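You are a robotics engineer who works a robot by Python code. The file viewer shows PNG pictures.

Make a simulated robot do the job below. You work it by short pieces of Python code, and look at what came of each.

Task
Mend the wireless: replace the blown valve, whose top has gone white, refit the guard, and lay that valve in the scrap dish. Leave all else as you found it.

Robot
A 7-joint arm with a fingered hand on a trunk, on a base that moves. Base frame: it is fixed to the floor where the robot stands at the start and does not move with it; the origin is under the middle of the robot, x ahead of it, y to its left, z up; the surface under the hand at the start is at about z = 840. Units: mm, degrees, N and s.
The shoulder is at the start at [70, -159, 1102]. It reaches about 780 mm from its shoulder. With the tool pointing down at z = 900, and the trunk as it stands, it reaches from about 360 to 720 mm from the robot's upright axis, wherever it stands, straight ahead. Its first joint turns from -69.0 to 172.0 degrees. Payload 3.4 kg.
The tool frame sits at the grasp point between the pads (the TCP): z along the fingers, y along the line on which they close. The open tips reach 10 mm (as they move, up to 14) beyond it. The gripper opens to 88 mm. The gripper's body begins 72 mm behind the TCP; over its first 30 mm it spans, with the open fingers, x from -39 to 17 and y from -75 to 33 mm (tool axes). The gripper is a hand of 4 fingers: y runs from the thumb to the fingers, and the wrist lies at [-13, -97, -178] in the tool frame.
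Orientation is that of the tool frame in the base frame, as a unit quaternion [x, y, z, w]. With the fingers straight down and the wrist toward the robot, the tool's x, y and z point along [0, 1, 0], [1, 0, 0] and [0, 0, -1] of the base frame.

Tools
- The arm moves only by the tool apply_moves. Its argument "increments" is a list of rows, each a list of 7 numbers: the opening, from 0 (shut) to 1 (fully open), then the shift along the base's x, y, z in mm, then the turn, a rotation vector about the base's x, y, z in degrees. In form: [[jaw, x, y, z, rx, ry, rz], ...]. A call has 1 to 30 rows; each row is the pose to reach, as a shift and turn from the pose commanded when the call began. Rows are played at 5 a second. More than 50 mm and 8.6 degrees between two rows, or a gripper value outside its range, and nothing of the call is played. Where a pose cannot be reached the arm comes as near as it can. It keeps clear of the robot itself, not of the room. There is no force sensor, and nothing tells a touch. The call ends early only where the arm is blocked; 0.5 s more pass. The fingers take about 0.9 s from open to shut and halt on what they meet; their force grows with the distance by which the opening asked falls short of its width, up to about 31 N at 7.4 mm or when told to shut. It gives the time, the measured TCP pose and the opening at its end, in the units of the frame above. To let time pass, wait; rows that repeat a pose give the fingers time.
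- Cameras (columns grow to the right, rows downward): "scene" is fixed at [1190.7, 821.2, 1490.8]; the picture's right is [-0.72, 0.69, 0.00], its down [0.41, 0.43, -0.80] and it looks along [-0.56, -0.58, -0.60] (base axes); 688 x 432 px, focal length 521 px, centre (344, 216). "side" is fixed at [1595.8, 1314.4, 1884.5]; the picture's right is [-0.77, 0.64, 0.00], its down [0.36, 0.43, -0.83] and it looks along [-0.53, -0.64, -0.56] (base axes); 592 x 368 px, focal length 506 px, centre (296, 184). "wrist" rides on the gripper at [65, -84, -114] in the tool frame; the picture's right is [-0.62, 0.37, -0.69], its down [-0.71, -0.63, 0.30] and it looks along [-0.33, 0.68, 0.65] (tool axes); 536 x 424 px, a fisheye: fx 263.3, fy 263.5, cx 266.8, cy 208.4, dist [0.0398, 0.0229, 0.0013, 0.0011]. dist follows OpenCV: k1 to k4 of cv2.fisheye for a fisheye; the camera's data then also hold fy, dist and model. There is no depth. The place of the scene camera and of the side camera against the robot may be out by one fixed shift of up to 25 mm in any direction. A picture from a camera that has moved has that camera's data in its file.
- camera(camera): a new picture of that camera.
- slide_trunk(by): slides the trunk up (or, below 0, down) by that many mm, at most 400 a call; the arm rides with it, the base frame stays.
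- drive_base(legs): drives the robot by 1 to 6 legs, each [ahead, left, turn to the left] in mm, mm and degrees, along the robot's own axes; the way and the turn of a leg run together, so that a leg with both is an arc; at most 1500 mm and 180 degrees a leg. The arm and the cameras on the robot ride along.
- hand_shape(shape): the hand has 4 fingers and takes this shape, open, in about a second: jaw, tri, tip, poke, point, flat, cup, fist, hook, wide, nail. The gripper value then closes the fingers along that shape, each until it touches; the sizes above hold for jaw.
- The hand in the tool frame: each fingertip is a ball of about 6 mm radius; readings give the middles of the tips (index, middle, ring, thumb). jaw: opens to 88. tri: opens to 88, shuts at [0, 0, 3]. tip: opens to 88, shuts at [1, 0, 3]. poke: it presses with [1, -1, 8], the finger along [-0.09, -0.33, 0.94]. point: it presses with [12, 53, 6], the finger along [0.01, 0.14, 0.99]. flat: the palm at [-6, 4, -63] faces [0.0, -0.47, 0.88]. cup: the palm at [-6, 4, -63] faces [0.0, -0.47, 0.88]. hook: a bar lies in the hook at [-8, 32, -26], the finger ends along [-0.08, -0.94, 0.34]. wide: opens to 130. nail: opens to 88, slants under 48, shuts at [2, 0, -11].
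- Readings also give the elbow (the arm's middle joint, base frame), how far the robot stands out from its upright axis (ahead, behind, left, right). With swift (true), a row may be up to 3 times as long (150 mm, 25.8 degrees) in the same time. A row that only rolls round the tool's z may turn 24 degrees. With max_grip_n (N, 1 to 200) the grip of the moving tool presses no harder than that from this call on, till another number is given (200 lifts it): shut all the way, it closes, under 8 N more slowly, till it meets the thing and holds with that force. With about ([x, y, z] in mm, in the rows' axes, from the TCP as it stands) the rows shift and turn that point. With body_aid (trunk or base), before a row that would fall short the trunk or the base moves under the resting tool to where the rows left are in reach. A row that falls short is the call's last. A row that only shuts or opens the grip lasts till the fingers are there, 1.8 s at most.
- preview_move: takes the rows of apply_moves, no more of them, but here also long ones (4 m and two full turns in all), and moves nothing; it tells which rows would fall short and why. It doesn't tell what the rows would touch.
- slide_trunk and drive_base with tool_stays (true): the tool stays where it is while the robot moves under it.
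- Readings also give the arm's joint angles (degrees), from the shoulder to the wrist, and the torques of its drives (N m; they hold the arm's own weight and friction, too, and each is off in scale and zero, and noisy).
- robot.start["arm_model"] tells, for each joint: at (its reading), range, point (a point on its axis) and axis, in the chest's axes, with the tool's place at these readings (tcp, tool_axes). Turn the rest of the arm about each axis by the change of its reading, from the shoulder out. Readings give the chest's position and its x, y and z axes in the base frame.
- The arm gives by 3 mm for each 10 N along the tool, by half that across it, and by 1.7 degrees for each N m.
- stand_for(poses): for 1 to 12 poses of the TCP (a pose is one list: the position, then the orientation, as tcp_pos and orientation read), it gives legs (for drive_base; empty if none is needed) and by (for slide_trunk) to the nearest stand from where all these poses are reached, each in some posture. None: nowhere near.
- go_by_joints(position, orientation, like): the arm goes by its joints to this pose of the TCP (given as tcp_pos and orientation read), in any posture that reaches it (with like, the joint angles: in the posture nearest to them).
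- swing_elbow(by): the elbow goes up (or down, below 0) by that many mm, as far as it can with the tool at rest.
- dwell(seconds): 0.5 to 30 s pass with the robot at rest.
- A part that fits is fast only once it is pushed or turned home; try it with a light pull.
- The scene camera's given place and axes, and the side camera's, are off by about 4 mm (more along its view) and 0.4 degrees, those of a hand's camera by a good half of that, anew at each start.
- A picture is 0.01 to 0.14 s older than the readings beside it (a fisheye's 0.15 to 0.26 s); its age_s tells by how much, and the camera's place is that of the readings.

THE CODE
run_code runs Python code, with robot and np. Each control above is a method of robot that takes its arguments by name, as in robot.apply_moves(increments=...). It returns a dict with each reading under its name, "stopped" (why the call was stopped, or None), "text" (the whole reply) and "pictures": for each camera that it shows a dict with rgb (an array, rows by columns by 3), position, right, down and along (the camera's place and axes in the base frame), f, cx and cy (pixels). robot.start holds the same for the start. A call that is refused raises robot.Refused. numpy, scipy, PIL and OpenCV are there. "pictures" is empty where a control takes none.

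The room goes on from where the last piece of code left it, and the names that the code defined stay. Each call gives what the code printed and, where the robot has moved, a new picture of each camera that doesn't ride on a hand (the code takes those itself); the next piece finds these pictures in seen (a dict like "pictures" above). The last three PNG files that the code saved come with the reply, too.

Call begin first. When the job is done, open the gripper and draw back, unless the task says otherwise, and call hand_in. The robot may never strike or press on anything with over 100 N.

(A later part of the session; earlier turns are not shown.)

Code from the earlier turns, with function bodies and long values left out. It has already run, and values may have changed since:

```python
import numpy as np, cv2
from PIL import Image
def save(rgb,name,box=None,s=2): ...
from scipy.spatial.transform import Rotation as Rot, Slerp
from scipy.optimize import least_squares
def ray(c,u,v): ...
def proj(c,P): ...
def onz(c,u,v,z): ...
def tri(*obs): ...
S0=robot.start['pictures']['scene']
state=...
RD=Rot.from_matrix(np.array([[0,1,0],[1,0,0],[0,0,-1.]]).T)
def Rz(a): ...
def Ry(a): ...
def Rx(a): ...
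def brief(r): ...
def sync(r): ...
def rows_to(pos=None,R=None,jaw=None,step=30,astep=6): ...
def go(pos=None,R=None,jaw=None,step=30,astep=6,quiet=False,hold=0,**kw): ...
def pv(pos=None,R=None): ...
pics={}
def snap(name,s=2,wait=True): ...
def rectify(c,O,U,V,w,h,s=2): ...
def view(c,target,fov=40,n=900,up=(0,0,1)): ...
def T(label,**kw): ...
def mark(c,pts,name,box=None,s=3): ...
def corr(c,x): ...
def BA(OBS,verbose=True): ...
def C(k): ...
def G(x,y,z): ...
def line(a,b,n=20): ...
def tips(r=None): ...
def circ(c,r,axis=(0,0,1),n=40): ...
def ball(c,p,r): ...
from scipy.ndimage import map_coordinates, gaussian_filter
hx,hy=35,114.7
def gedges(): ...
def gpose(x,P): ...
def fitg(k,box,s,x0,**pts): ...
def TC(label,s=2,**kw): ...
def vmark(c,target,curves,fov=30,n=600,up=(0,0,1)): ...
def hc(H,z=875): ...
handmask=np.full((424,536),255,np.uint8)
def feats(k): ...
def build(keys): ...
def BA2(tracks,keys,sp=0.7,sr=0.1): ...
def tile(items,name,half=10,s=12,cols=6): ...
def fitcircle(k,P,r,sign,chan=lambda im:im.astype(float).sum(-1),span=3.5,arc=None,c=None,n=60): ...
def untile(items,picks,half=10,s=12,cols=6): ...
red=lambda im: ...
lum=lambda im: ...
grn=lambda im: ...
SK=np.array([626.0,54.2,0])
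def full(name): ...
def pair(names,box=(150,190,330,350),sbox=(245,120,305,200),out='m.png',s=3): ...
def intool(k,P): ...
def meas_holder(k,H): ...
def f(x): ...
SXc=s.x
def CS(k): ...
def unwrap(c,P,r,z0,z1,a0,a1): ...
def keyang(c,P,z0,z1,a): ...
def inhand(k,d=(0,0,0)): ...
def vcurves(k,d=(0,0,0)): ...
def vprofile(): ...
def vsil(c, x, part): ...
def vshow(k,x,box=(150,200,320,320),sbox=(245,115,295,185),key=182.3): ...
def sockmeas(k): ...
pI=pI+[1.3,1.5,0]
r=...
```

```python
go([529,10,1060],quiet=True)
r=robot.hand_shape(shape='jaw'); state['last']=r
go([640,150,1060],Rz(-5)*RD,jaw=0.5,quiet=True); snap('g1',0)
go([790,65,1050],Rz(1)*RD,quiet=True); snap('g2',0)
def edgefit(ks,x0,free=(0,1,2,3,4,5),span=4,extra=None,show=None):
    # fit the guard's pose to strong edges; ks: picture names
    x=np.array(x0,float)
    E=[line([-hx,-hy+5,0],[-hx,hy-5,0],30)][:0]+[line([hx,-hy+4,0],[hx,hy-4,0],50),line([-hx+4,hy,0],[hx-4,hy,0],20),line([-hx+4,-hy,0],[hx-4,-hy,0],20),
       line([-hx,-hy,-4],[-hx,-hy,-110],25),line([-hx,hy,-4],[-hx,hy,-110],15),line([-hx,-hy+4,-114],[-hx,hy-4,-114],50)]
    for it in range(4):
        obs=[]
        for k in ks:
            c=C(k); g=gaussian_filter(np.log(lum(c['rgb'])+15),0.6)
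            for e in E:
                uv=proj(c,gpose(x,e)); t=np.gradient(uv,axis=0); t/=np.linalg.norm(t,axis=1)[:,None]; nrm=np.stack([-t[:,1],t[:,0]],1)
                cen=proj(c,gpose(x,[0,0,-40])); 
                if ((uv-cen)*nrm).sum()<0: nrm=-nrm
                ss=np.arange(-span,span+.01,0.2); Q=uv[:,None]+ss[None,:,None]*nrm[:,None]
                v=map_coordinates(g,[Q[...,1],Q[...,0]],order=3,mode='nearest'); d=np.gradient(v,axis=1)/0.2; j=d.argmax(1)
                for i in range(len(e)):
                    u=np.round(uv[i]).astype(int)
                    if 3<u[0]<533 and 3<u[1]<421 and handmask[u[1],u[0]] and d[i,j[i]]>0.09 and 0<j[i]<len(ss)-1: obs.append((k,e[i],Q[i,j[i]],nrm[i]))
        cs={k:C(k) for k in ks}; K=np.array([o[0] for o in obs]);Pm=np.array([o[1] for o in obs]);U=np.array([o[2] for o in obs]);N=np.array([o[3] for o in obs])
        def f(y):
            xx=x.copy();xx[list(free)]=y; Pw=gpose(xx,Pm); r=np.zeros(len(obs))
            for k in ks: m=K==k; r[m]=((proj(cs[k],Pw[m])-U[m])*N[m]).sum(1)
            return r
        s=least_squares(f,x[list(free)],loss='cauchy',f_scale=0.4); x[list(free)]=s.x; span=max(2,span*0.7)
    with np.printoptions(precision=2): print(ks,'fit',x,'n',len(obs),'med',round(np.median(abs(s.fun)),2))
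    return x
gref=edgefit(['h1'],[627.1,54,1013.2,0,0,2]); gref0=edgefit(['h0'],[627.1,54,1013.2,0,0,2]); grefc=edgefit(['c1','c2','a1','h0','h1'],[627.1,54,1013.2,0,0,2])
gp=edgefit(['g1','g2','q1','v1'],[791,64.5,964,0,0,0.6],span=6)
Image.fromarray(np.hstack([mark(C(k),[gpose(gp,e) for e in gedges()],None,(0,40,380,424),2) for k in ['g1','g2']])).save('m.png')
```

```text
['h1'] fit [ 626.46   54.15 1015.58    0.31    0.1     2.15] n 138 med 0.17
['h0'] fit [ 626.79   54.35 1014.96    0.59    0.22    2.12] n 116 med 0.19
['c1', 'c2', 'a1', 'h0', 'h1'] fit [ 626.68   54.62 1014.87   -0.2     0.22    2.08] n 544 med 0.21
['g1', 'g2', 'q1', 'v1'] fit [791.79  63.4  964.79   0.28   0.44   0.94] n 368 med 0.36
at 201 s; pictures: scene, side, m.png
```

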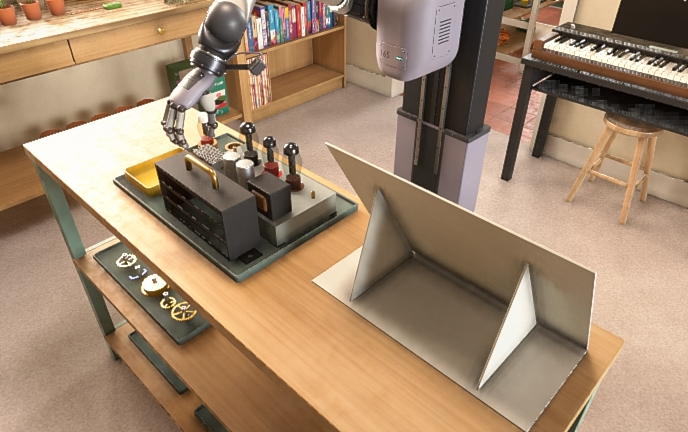

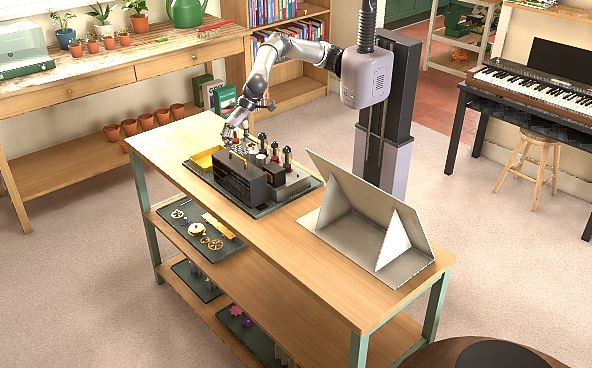

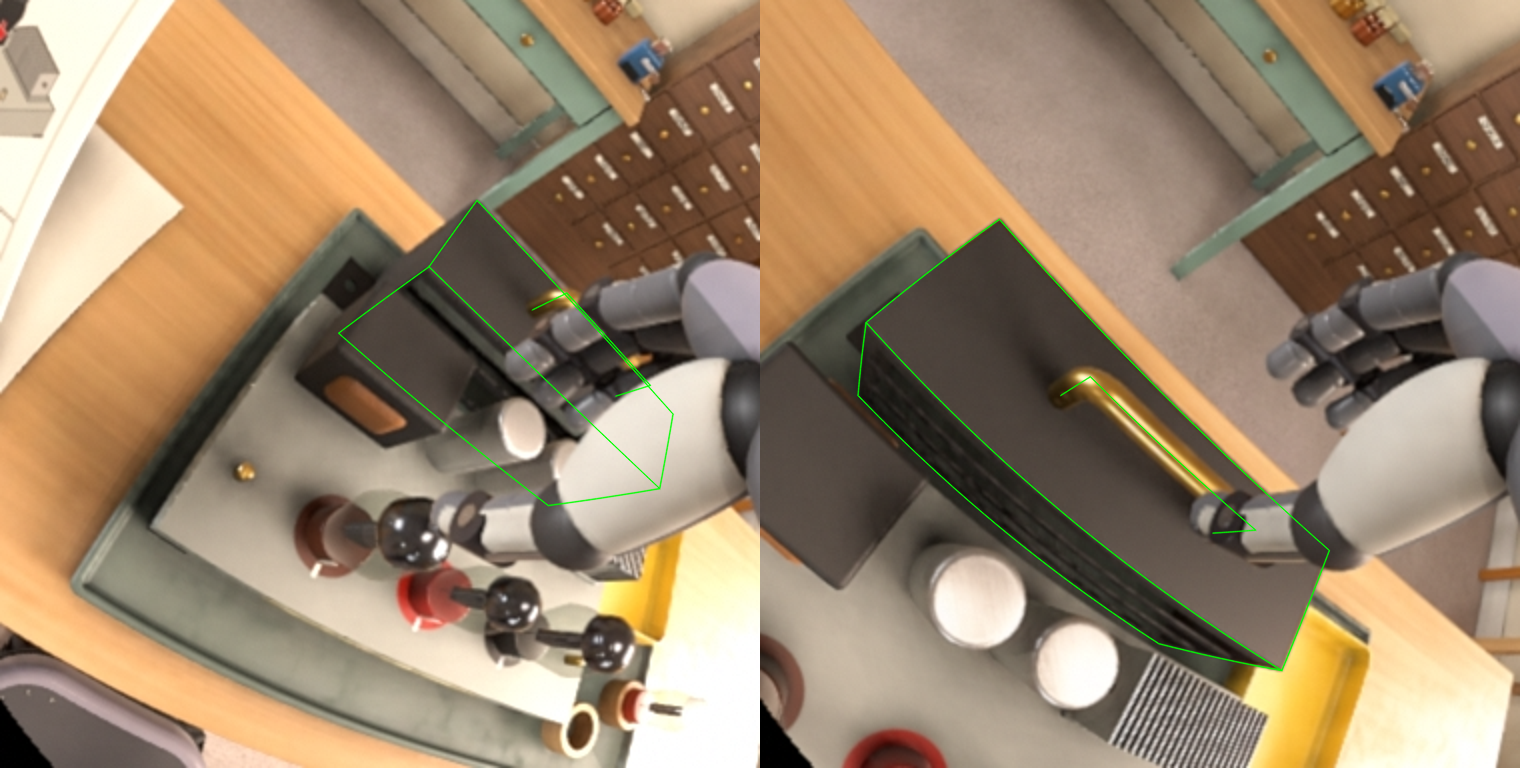

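```python
pg=np.array([791.8,63.6,995.3])
go(pg+[0,0,25],Rz(0.9)*RD,step=12,quiet=True)
go(pg,step=8,hold=1); snap('g3',0); x=edgefit(['g3'],gp,free=(0,1,2,5)); print('rel',x[:3]-pics['g3']['tcp'])
r=go(jaw=0.0,hold=3,max_grip_n=12); print(r['fingertips']); full('g4')
x=edgefit(['g4'],x,span=6); print('rel',x[:3]-pics['g4']['tcp'])
mark(C('g4'),[gpose(x,e) for e in gedges()],'m.png',(0,60,380,424),3)
save(pics['g4']['scene']['rgb'],'s.png',(140,110,280,280),6)
```

```text
t 204.0 tcp [791.4, 63.8, 993.1] rot vs down [ 0.1 -0.2  1. ] open 43.2 stopped None 
  q [111.1, 8.7, 54.5, 63.6, 91.8, 48.7, -121.7] tau [13.95, -0.2, 3.32, -3.18, -0.27, -0.28, 0.0] elbow [467.2, -124.1, 1239.9]
['g3'] fit [791.72  62.65 965.48   0.28   0.44   1.11] n 138 med 0.19
rel [  0.3  -1.2 -27.6]
t 207.0 tcp [790.6, 63.9, 993.5] rot vs down [ 0.1 -0.2  1. ] open 4.3 stopped None 
  q [111.1, 8.7, 54.4, 63.7, 91.7, 48.6, -121.6] tau [16.22, 0.56, 3.97, -3.11, -0.26, -0.31, 0.02] elbow [467.2, -124.1, 1239.9]
[[6.2, 7.8, 4.1], [-9.0, 7.9, 4.2], [-23.5, 8.1, 0.3], [-0.5, -10.8, 2.8]]
['g4'] fit [787.93  62.89 965.18   0.47  -0.14  -0.57] n 131 med 0.22
rel [ -2.7  -1.  -28.3]
at 208 s; pictures: scene, side, m.png, s.png
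```

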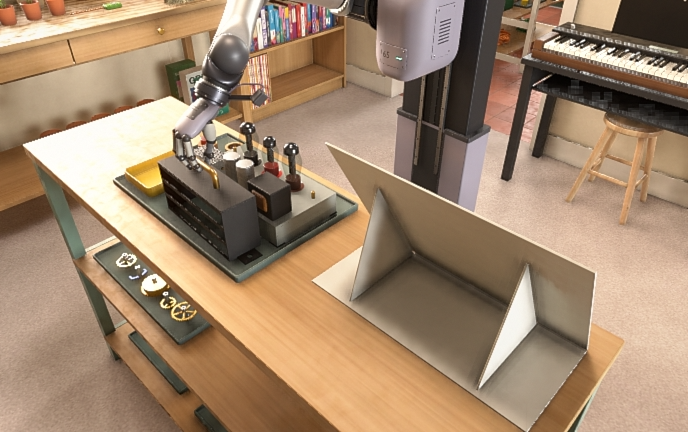

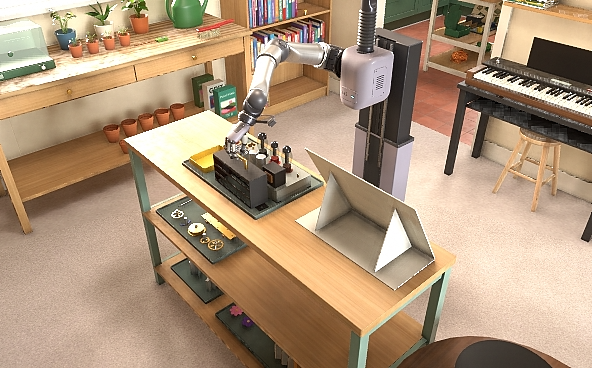

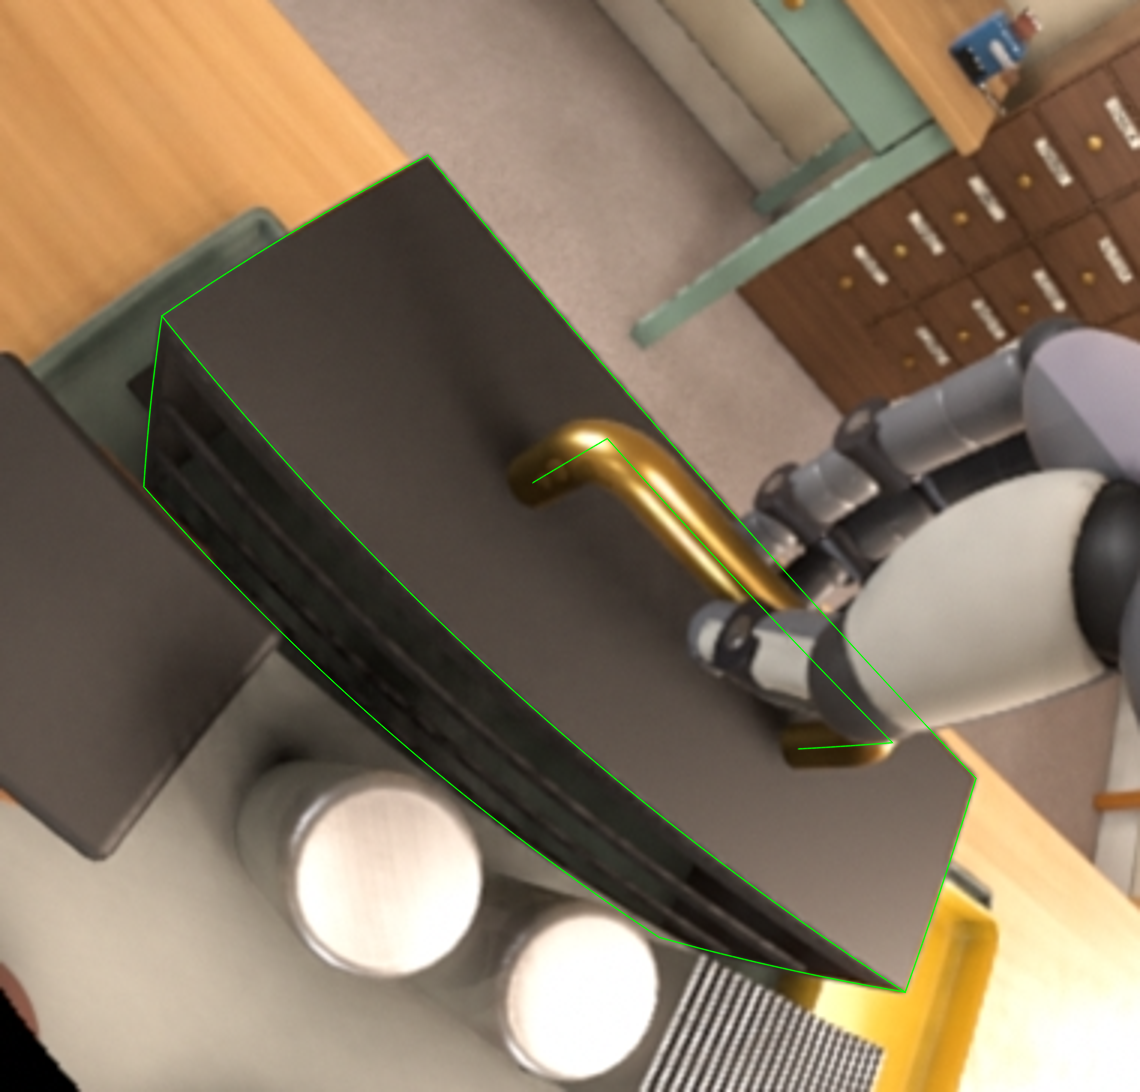

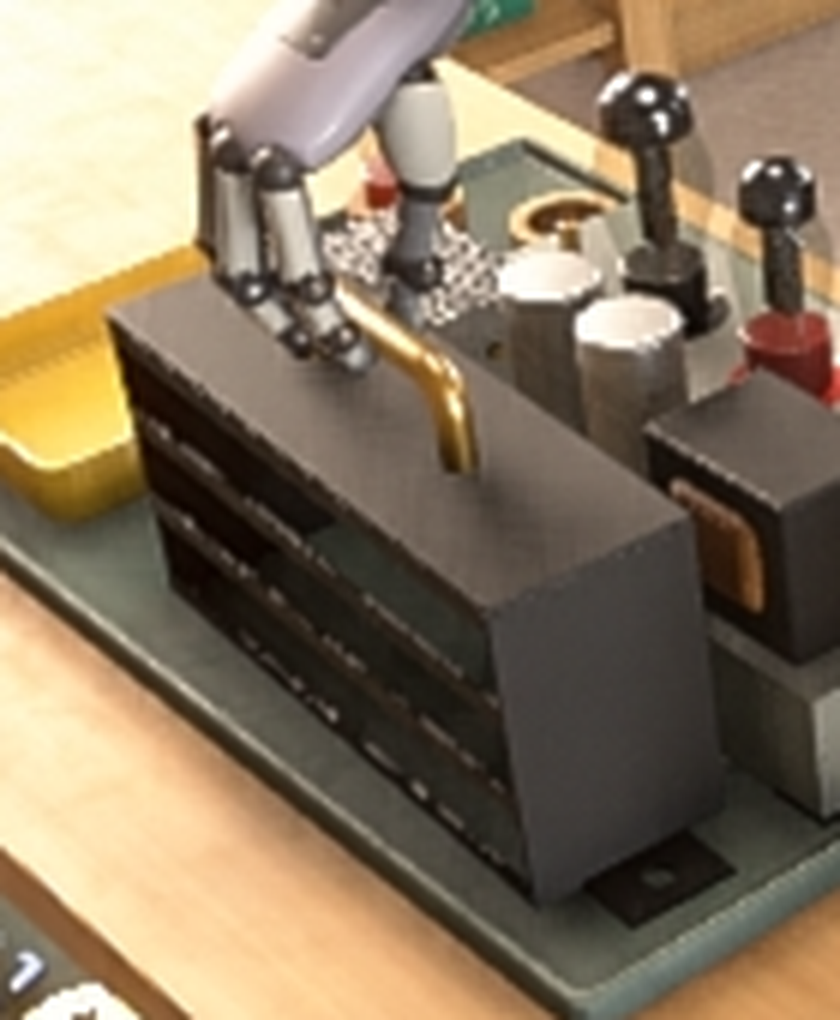

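```python
def track(name,x,prev,span=6,**kw):
    full(name); a=pics[prev];b=pics[name]; dR=b['R']*a['R'].inv()
    x=x.copy(); x[:3]=b['tcp']+dR.apply(x[:3]-a['tcp']); x[3:]=(dR*Rot.from_rotvec(x[3:],degrees=True)).as_rotvec(degrees=True)
    x=edgefit([name],x,span=span,**kw); print('  rel',x[:3]-b['tcp'],'holes',gpose(x,[0,129.7,-114]),gpose(x,[0,-129.7,-114])); return x
go(pg+[3,0,15],step=4,hold=2); x=track('g5',x,'g4'); print(state['last']['fingertips'])
robot.dwell(seconds=2); x=track('g5b',x,'g5')
go(pg+[4,0,100],step=10,hold=1); x=track('g6',x,'g5b'); print(state['last']['fingertips'])
mark(C('g6'),[gpose(x,e) for e in gedges()],'m.png',(0,60,380,424),3);
```

```text
t 208.8 tcp [794.0, 62.8, 1010.3] rot vs down [ 0.1 -0.2  1. ] open 4.4 stopped None 
  q [111.9, 8.7, 55.7, 62.2, 93.3, 50.2, -124.0] tau [16.52, 0.96, 4.31, -3.72, -0.27, -0.34, -0.08] elbow [467.2, -124.6, 1246.1]
['g5'] fit [790.93  63.39 980.28   1.01   0.62  -2.21] n 143 med 0.14
  rel [ -3.1   0.6 -30. ] holes [794.8 195.  868.6] [784.7 -64.2 864. ]
[[6.2, 7.8, 4.1], [-10.7, 7.8, 3.2], [-23.5, 8.1, 0.3], [1.4, -11.5, 2.7]]
['g5b'] fit [791.24  63.27 979.88   0.79  -0.19  -2.13] n 140 med 0.15
  rel [ -2.8   0.5 -30.4] holes [796.5 194.4 867.7] [786.8 -64.8 864.1]
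t 214.1 tcp [796.8, 64.3, 1094.2] rot vs down [ 0.1 -0.2  1. ] open 3.4 stopped None 
  q [116.8, 7.4, 61.5, 54.7, 99.7, 59.2, -133.8] tau [16.4, 0.31, 4.21, -3.91, -0.26, -0.4, -0.06] elbow [457.7, -116.1, 1271.3]
['g6'] fit [ 794.34   63.23 1064.32    1.32   -0.4    -2.82] n 145 med 0.11
  rel [ -2.5  -1.1 -29.9] holes [801.6 195.4 953.4] [788.8 -63.7 947.3]
[[5.4, 7.9, 4.7], [-10.1, 8.9, 4.2], [-21.7, 6.6, 0.7], [0.2, -11.8, 3.3]]
at 215 s; pictures: scene, side, m.png
```

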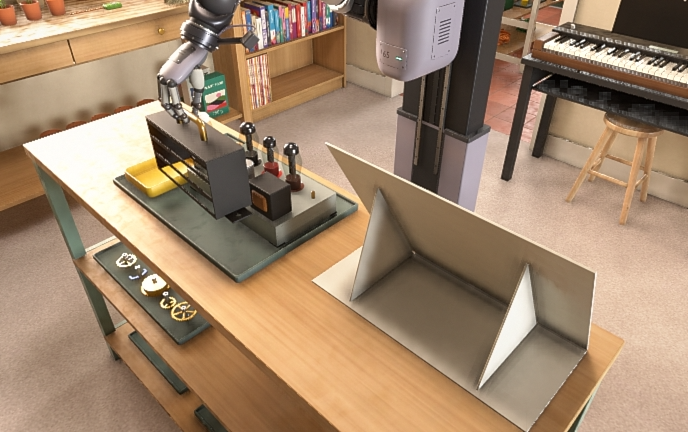

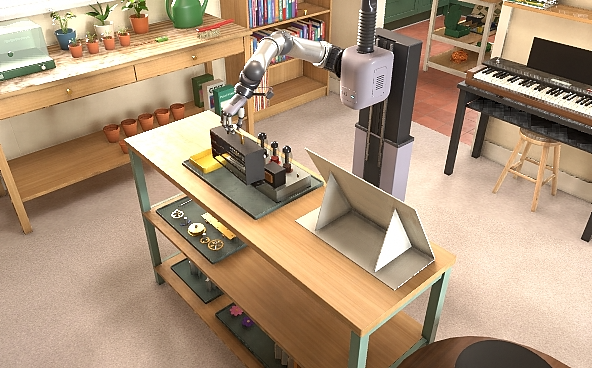

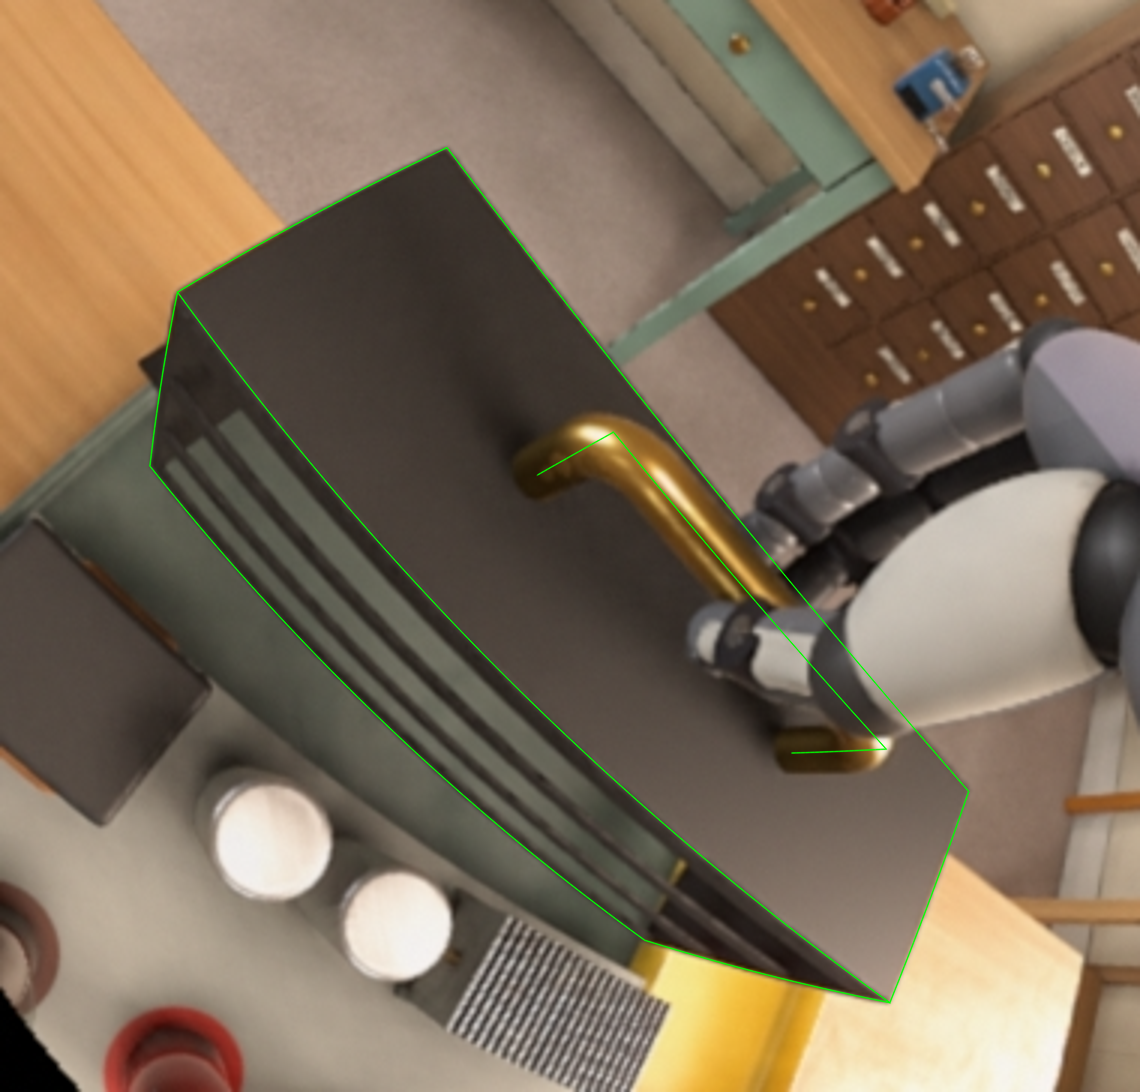

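```python
GT=np.array([626.7,54.4,1015.0,0,0.1,2.1])
def align(x,dz,pitch=False,**kw):
    # move the hand so that the guard (pose x) comes dz above its seat
    Rg=Rot.from_rotvec(x[3:],degrees=True)
    e=Rg.as_euler('xyz',degrees=True)
    Rt=Rot.from_euler('xyz',[0,0 if pitch else e[1],GT[5]],degrees=True)
    dR=Rt*Rg.inv(); bot=gpose(x,[0,0,-114]); tgt=gpose(GT,[0,0,-114])+[0,0,dz]
    tcp=np.array(state['last']['tcp_pos'])
    newtcp=tgt+dR.apply(tcp-bot)
    print('  move',newtcp-tcp,dR.as_rotvec(degrees=True))
    return go(state['pos']+newtcp-tcp,dR*state['R'],**kw)
go(pg+[-4,0,180],step=10,quiet=True)
go([629,54,1175],Rz(5.8)*RD,step=10,hold=2); x=track('g7',x,'g6')
align(x,118,step=5,hold=2); x=track('g8',x,'g7')
mark(C('g8'),[gpose(x,e) for e in gedges()],'m.png',(0,60,380,424),3);
```

```text
t 220.6 tcp [629.7, 55.2, 1172.8] rot vs down [-0.1 -0.2  5.7] open 4.0 stopped None 
  q [141.0, 27.7, 65.2, 100.4, 100.9, 66.9, -117.0] tau [11.32, 0.4, 5.0, -4.14, -0.37, -0.24, -0.07] elbow [370.9, -211.6, 1348.3]
['g7'] fit [ 626.85   53.06 1146.17    2.98   -0.26    2.78] n 140 med 0.08
  rel [ -2.8  -2.1 -26.6] holes [ 620.9  188.4 1039.1] [ 633.5  -70.4 1025.6]
  move [ -1.    2.7 -13.3] [-3.  -0.1 -0.7]
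t 222.2 tcp [627.5, 56.9, 1161.7] rot vs down [-3.2  0.2  5.2] open 4.1 stopped None 
  q [140.9, 25.6, 64.1, 101.2, 99.6, 67.8, -115.4] tau [11.61, -0.2, 4.58, -4.22, -0.53, -0.15, -0.06] elbow [376.3, -202.4, 1352.7]
['g8'] fit [ 624.16   55.97 1131.83    0.82   -0.1     1.5 ] n 147 med 0.08
  rel [ -3.3  -0.9 -29.9] holes [ 620.9  187.2 1019.7] [ 627.7  -72.  1016. ]
at 223 s; pictures: scene, side, m.png
```

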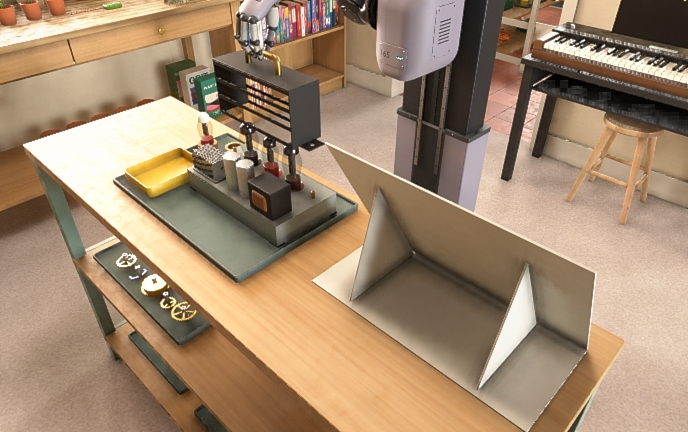

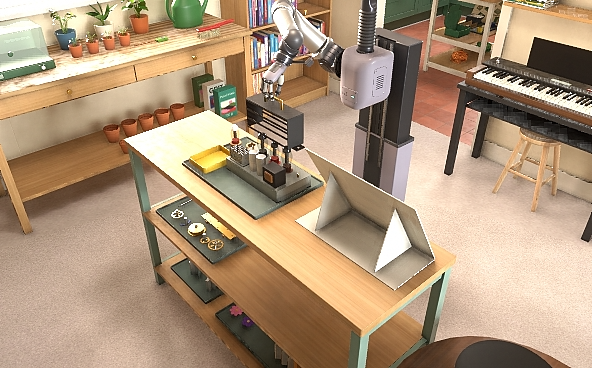

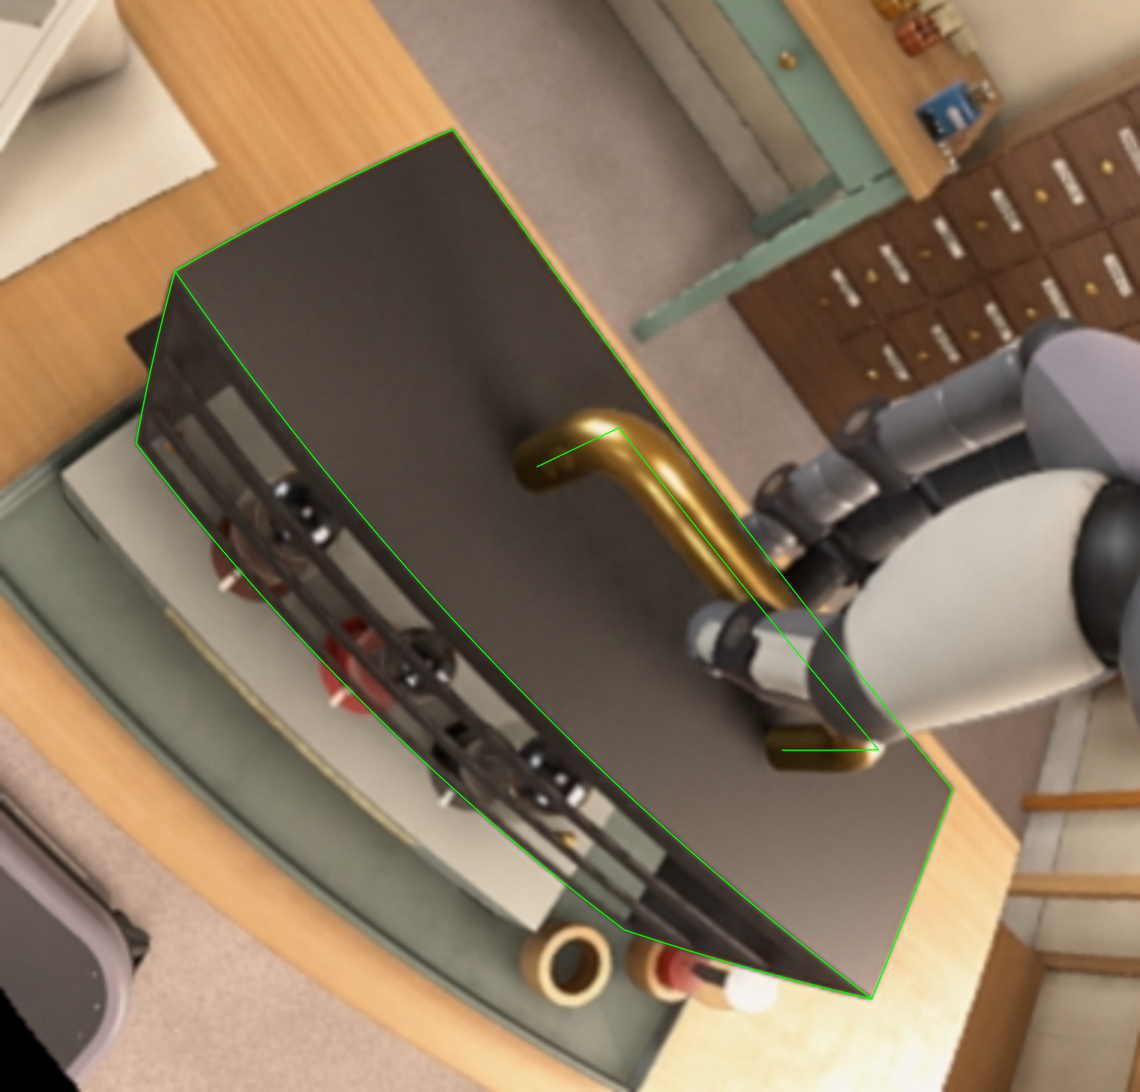

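```python
go(state['pos']+[2,-2,-30],step=8,hold=1,quiet=True); x=track('g9',x,'g8')
go(state['pos']+[0,0,-35],step=8,hold=1); x=track('g10',x,'g9')
align(x,24,step=6,hold=2); x=track('g11',x,'g10')
mark(C('g11'),[gpose(x,e) for e in gedges()],'m.png',(0,60,380,424),3);
def tabview(ks,out='s.png'):
    ims=[]
    for k in ks:
        c=S0 if k=='S0' else pics[k]['scene']
        ims.append(mark(c,[],None,(292,172,332,208),14))
    Image.fromarray(np.hstack(ims)).save(out)
tabview(['S0','g10','g11'])
```

```text
['g9'] fit [ 627.15   53.88 1104.78    1.42    0.04    1.99] n 146 med 0.06
  rel [ -3.4   0.2 -27.3] holes [622.5 186.3 994. ] [631.5 -72.9 987.6]
t 226.0 tcp [630.5, 53.8, 1094.9] rot vs down [-3.2  0.2  5.2] open 4.2 stopped None 
  q [136.9, 25.9, 59.2, 107.8, 91.1, 61.4, -107.2] tau [11.2, -0.43, 4.82, -3.69, -0.55, -0.16, 0.02] elbow [391.0, -203.6, 1338.2]
['g10'] fit [ 626.72   53.23 1066.43    1.78   -0.09    2.13] n 149 med 0.06
  rel [ -3.8  -0.6 -28.5] holes [622.  186.3 956.5] [631.7 -72.8 948.5]
  move [ -0.5   2.  -27.5] [-1.8 -0.1 -0. ]
t 228.0 tcp [630.3, 57.6, 1069.8] rot vs down [-4.9  0.3  5.2] open 4.2 stopped None 
  q [135.1, 23.5, 57.4, 108.7, 87.9, 60.5, -103.7] tau [11.16, -0.1, 4.71, -4.08, -0.51, -0.03, -0.02] elbow [397.5, -193.7, 1335.2]
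['g11'] fit [ 626.18   57.18 1041.84    0.45    0.38    2.03] n 151 med 0.12
  rel [ -4.1  -0.4 -28. ] holes [620.8 187.7 928.9] [630.  -71.6 926.8]
at 229 s; pictures: scene, side, m.png, s.png
```

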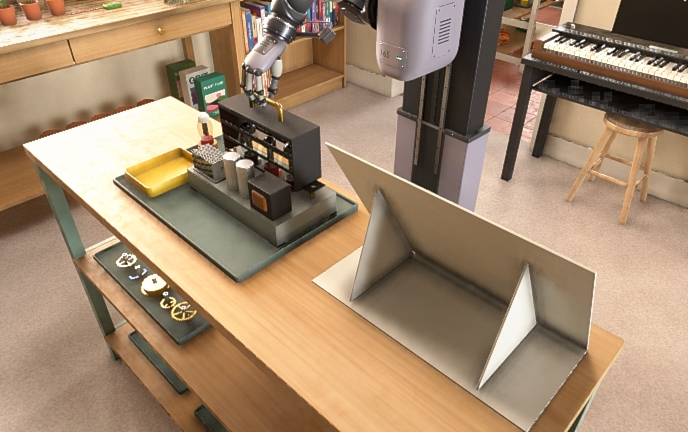

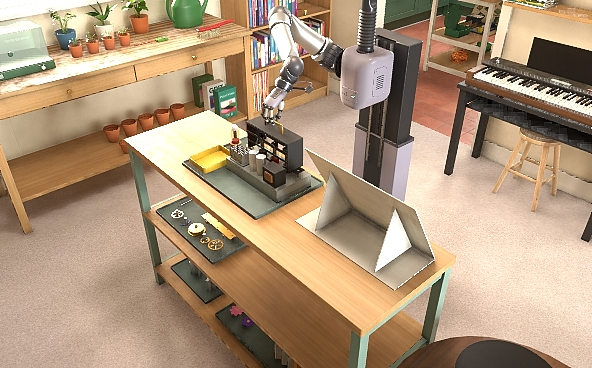

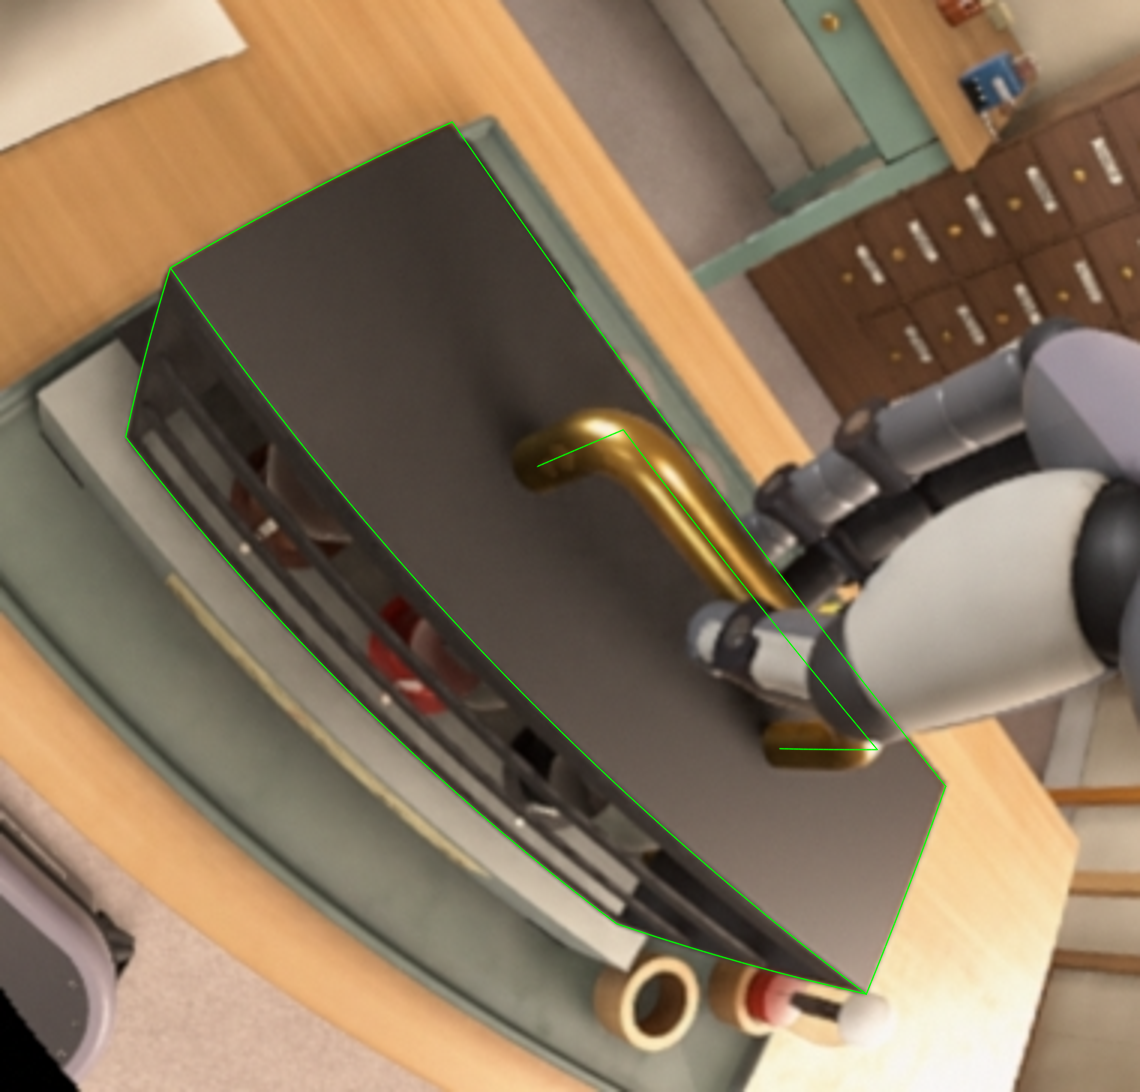

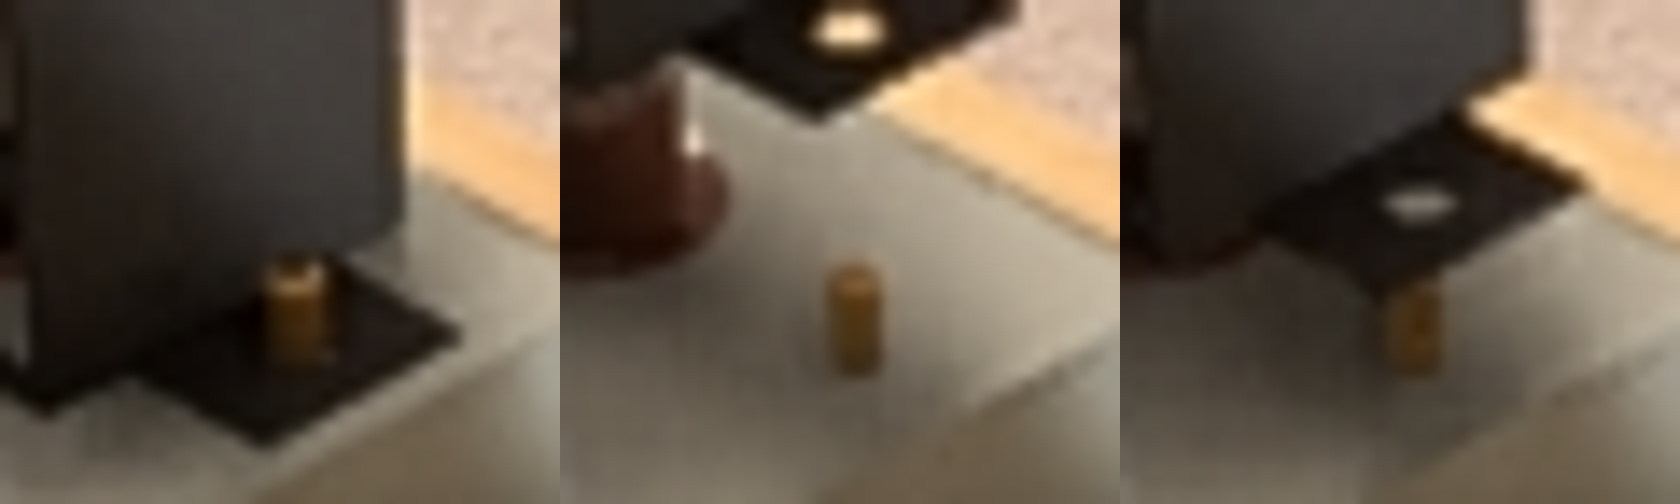

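```python
go(state['pos']+[0.7,-2.4,-8],step=3,hold=2); x=track('g12',x,'g11')
def scene_pts(k):
    c=corr(S0,SXc) if k=='S0' else CS(k); return c
def tabedges():
    return [np.array([[-18,114.7,-112],[-18,144,-112],[18,144,-112],[18,114.7,-112]]),circ([0,129.7,-112],5.3)]
ims=[]
for k,xx in [('S0',GT),('g11',None),('g12',x)]:
    if xx is None: xx=np.array([626.18,57.18,1041.84,.45,.38,2.03])
    ims.append(mark(scene_pts(k),[gpose(xx,e) for e in gedges()[:6]+tabedges()],None,(290,120,332,208),12))
Image.fromarray(np.hstack(ims)).save('s.png')
```

```text
t 229.6 tcp [628.9, 55.8, 1060.7] rot vs down [-4.9  0.3  5.2] open 4.7 stopped None 
  q [134.6, 23.7, 56.6, 109.5, 86.6, 59.8, -102.6] tau [11.59, 0.69, 4.71, -3.59, -0.49, -0.07, 0.0] elbow [401.1, -196.2, 1332.6]
['g12'] fit [ 625.79   53.9  1034.31    0.11   -0.14    2.43] n 141 med 0.08
  rel [ -3.1  -1.9 -26.4] holes [620.6 183.7 920.5] [631.6 -75.5 920.1]
at 230 s; pictures: scene, side, s.png
```

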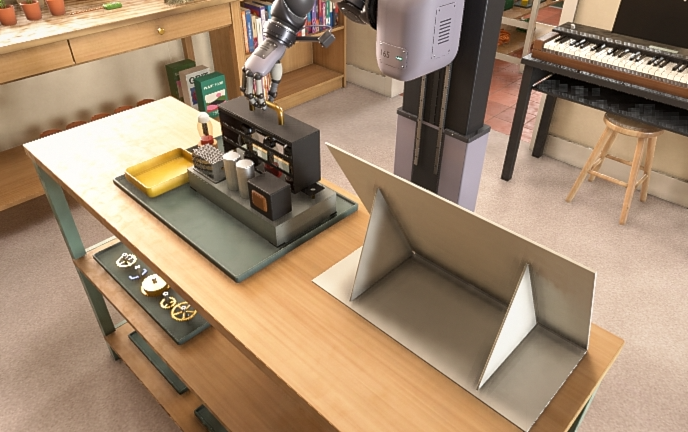

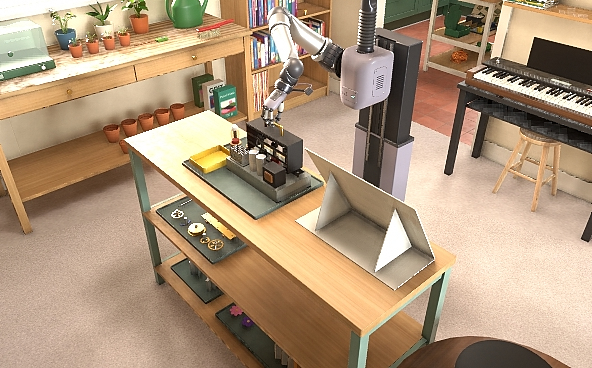

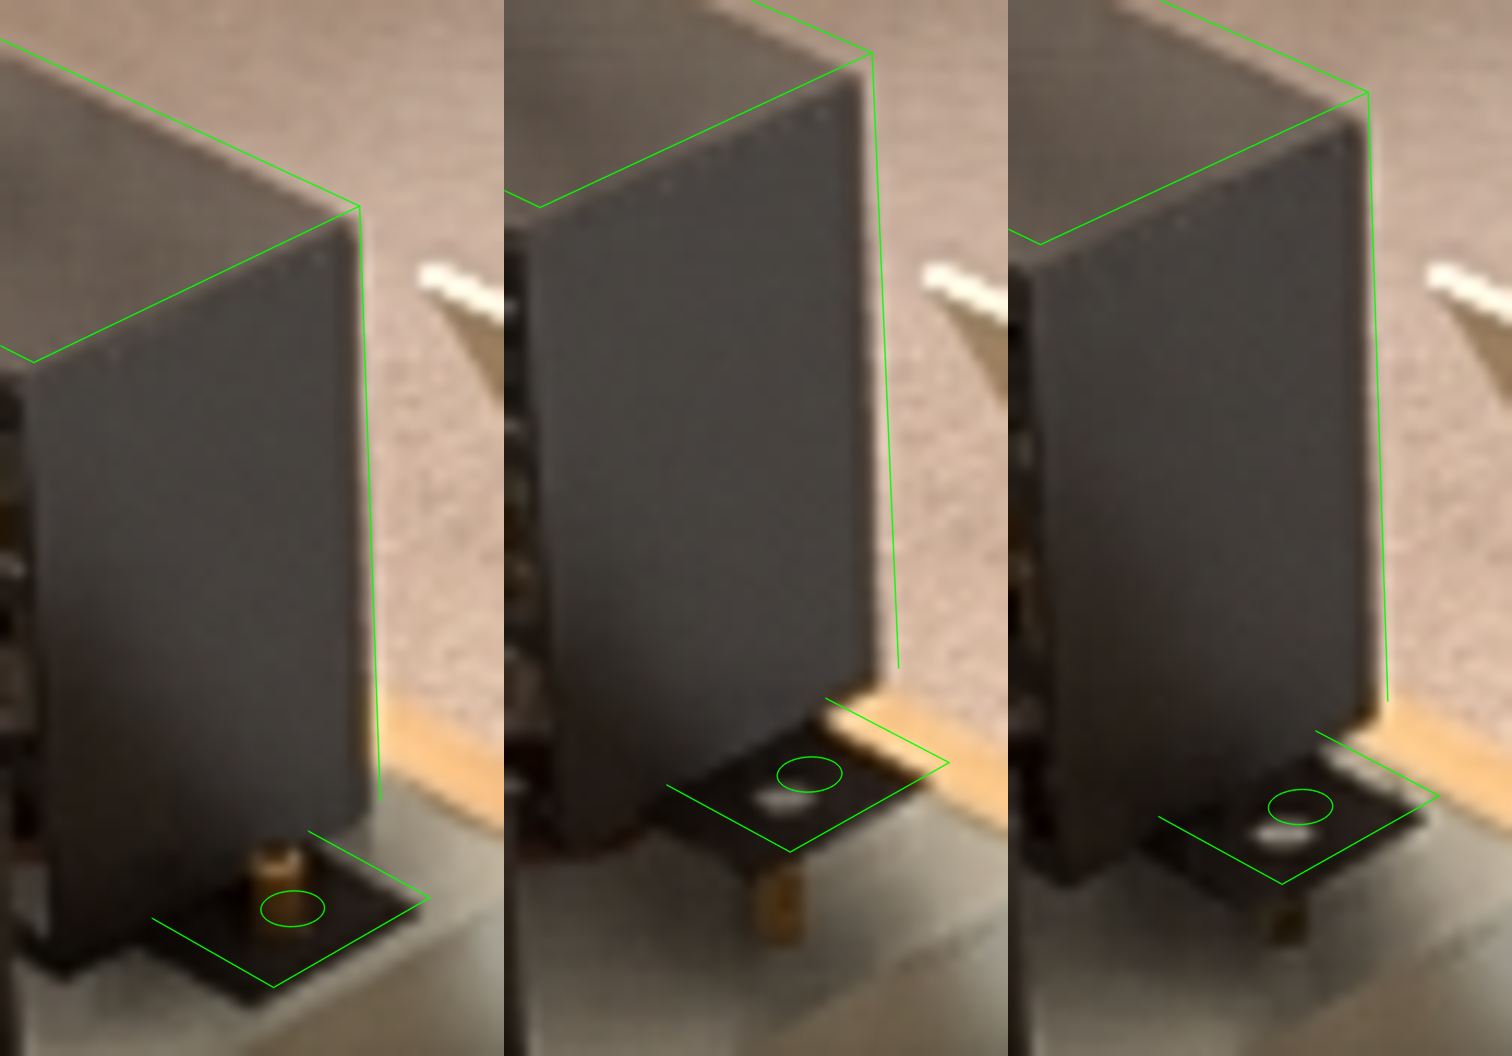

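```python
p=state['pos']+[0.4,0.2,0]; prev='g12'; ks=[]
for dz in [-4,-8,-12]:
    r=go(p+[0,0,dz],step=2,hold=1,quiet=True); print(dz,r['tcp_pos'],r['joint torques'],r['opening'])
    n='g_%d'%-dz; x=track(n,x,prev,span=5); prev=n; ks.append(n)
    if r['joint torques'][0]<9.5: break
tabview(ks)
mark(C(prev),[gpose(x,e) for e in gedges()],'m.png',(0,60,380,424),3);
```

```text
-4 [629.1, 54.9, 1057.4] [10.39, -0.32, 4.16, -3.24, -0.41, -0.06, 0.0] 4.8
['g_4'] fit [ 626.36   54.5  1030.17    0.     -0.33    2.96] n 138 med 0.02
  rel [ -2.7  -0.4 -27.2] holes [620.3 184.  916.2] [633.7 -75.  916.2]
-8 [629.2, 54.8, 1054.0] [9.82, 0.24, 3.39, -2.85, -0.35, 0.15, 0.0] 5.8
['g_8'] fit [ 626.7    53.19 1030.47    0.18   -0.35    2.96] n 139 med 0.02
  rel [ -2.5  -1.6 -23.5] holes [620.7 183.1 916.9] [634.1 -76.  916.1]
-12 [629.4, 54.3, 1048.9] [10.89, -0.21, 4.68, -3.49, -0.43, -0.01, 0.02] 5.1
['g_12'] fit [ 629.12   54.33 1029.72    0.1     0.7     2.73] n 133 med 0.01
  rel [ -0.3   0.  -19.2] holes [621.5 184.  916. ] [633.9 -75.1 915.5]
at 235 s; pictures: scene, side, s.png, m.png
```

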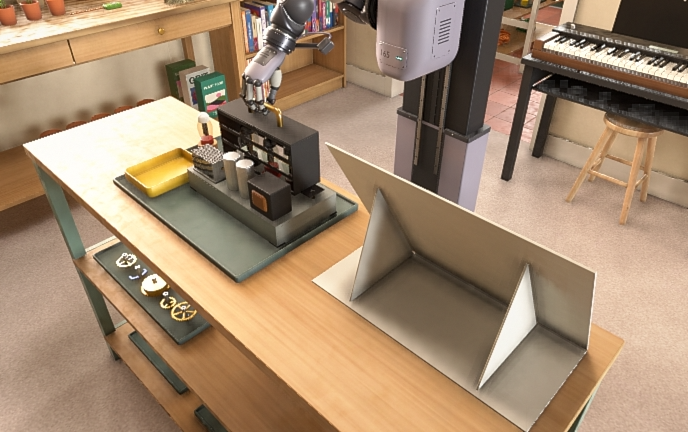

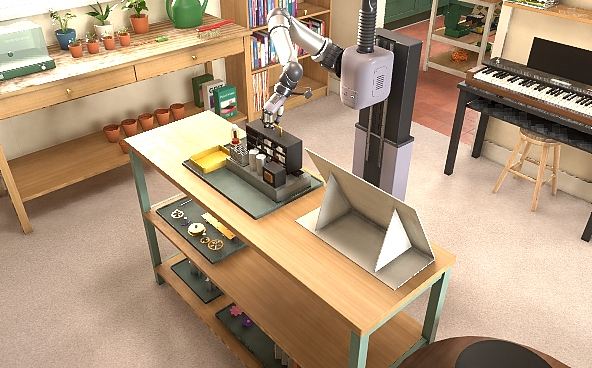

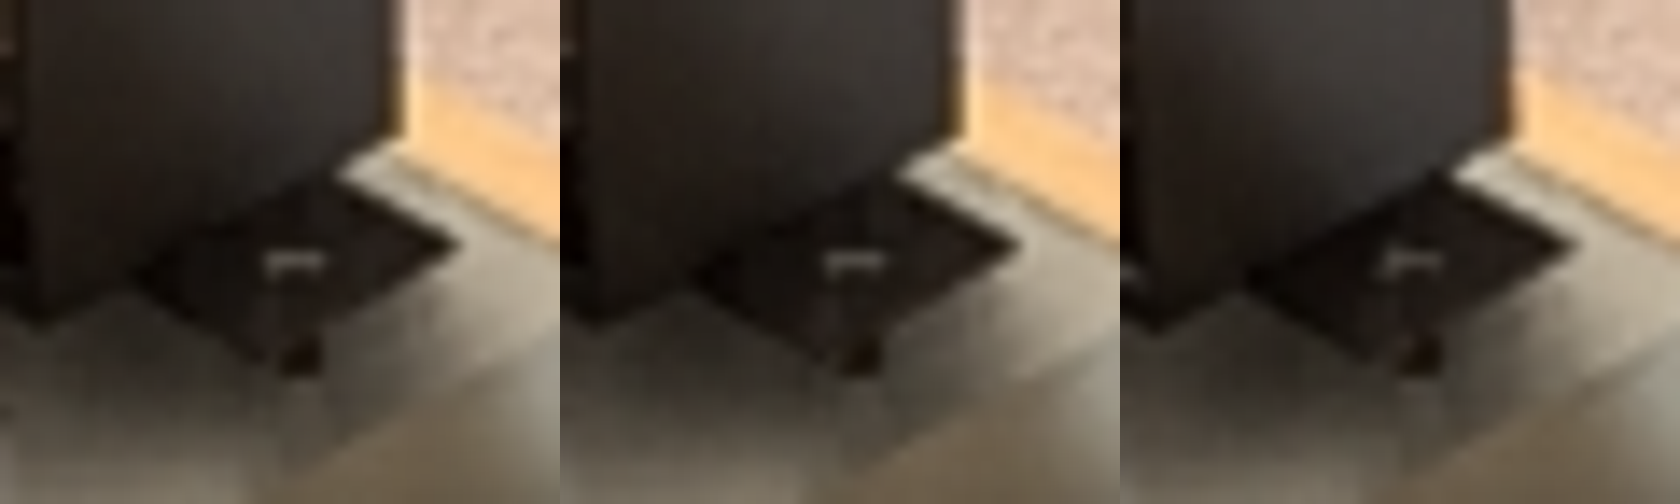

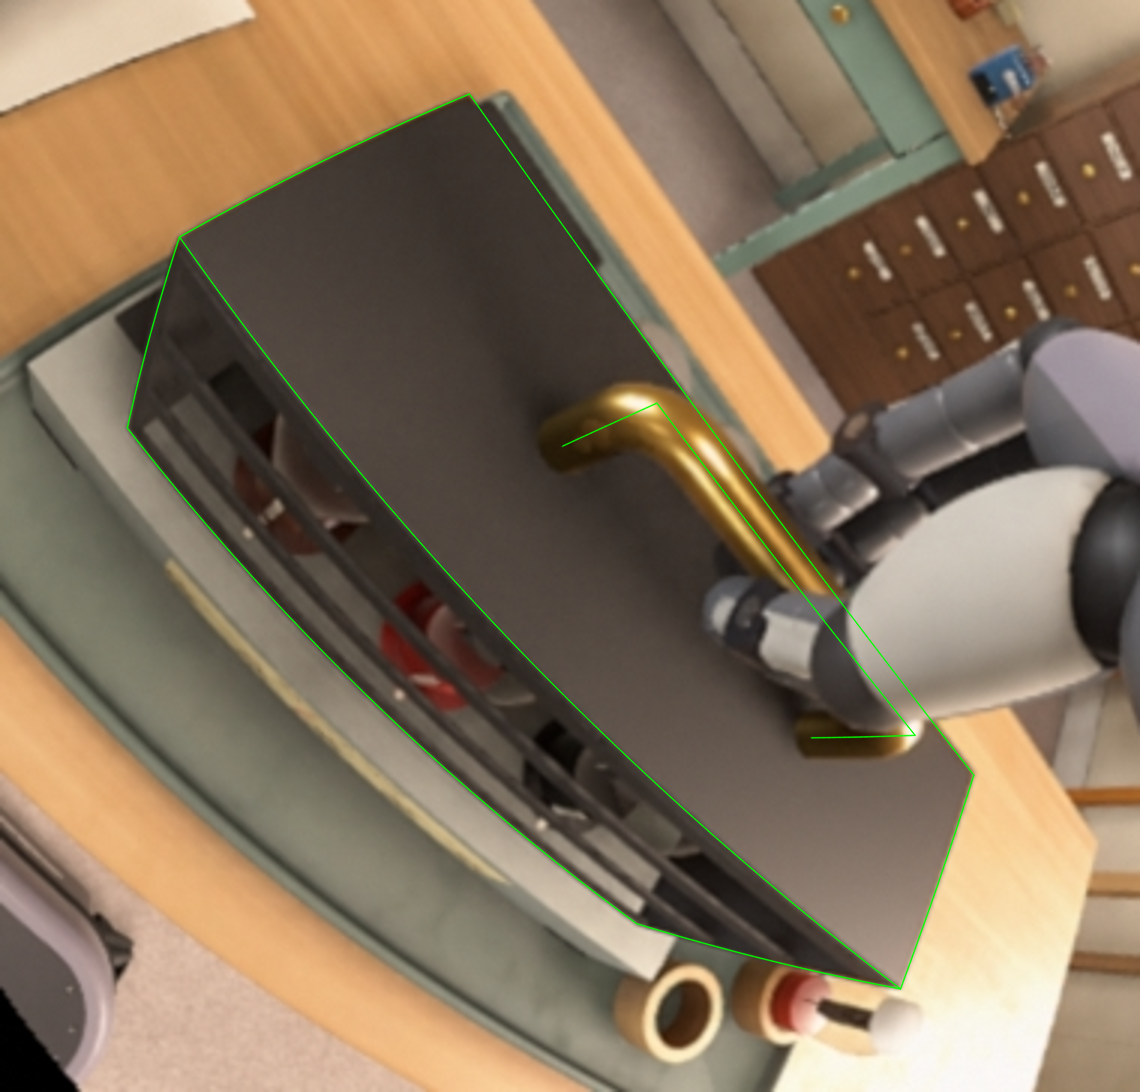

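```python
r=go(p+[0,0,-6],step=2,hold=2); print(r['fingertips']); x=track('g13',x,prev)
r=go(p+[0,0,-2],step=2,hold=2); print(r['fingertips']); x=track('g14',x,'g13')
tabview([prev,'g13','g14'])
```

```text
t 235.7 tcp [631.6, 54.4, 1053.9] rot vs down [-4.9  0.4  5.2] open 3.7 stopped None 
  q [133.9, 23.4, 56.0, 109.4, 85.7, 59.1, -102.1] tau [12.05, -0.17, 5.12, -3.92, -0.42, 0.02, -0.07] elbow [404.2, -192.3, 1331.5]
[[5.0, 3.8, 2.8], [-9.6, 5.7, 2.5], [-23.3, 6.6, -1.5], [1.2, -5.5, 0.5]]
['g13'] fit [ 630.77   53.62 1037.32    0.19    0.21    0.5 ] n 143 med 0.1
  rel [ -0.8  -0.8 -16.6] holes [629.2 183.7 923.8] [631.5 -75.7 922.9]
t 237.2 tcp [632.4, 54.5, 1058.7] rot vs down [-4.9  0.3  5.2] open 3.8 stopped None 
  q [134.3, 23.6, 56.3, 109.3, 86.3, 59.5, -102.7] tau [12.1, 0.59, 4.93, -4.05, -0.43, -0.03, -0.08] elbow [399.0, -194.9, 1329.4]
[[5.0, 3.8, 2.8], [-9.4, 4.5, 1.5], [-23.3, 6.6, -1.5], [1.2, -5.5, 0.5]]
['g14'] fit [ 630.1    54.22 1040.49   -0.25    0.16    0.12] n 141 med 0.08
  rel [ -2.3  -0.3 -18.2] holes [629.5 183.4 925.9] [630.1 -76.  927. ]
at 238 s; pictures: scene, side, s.png
```

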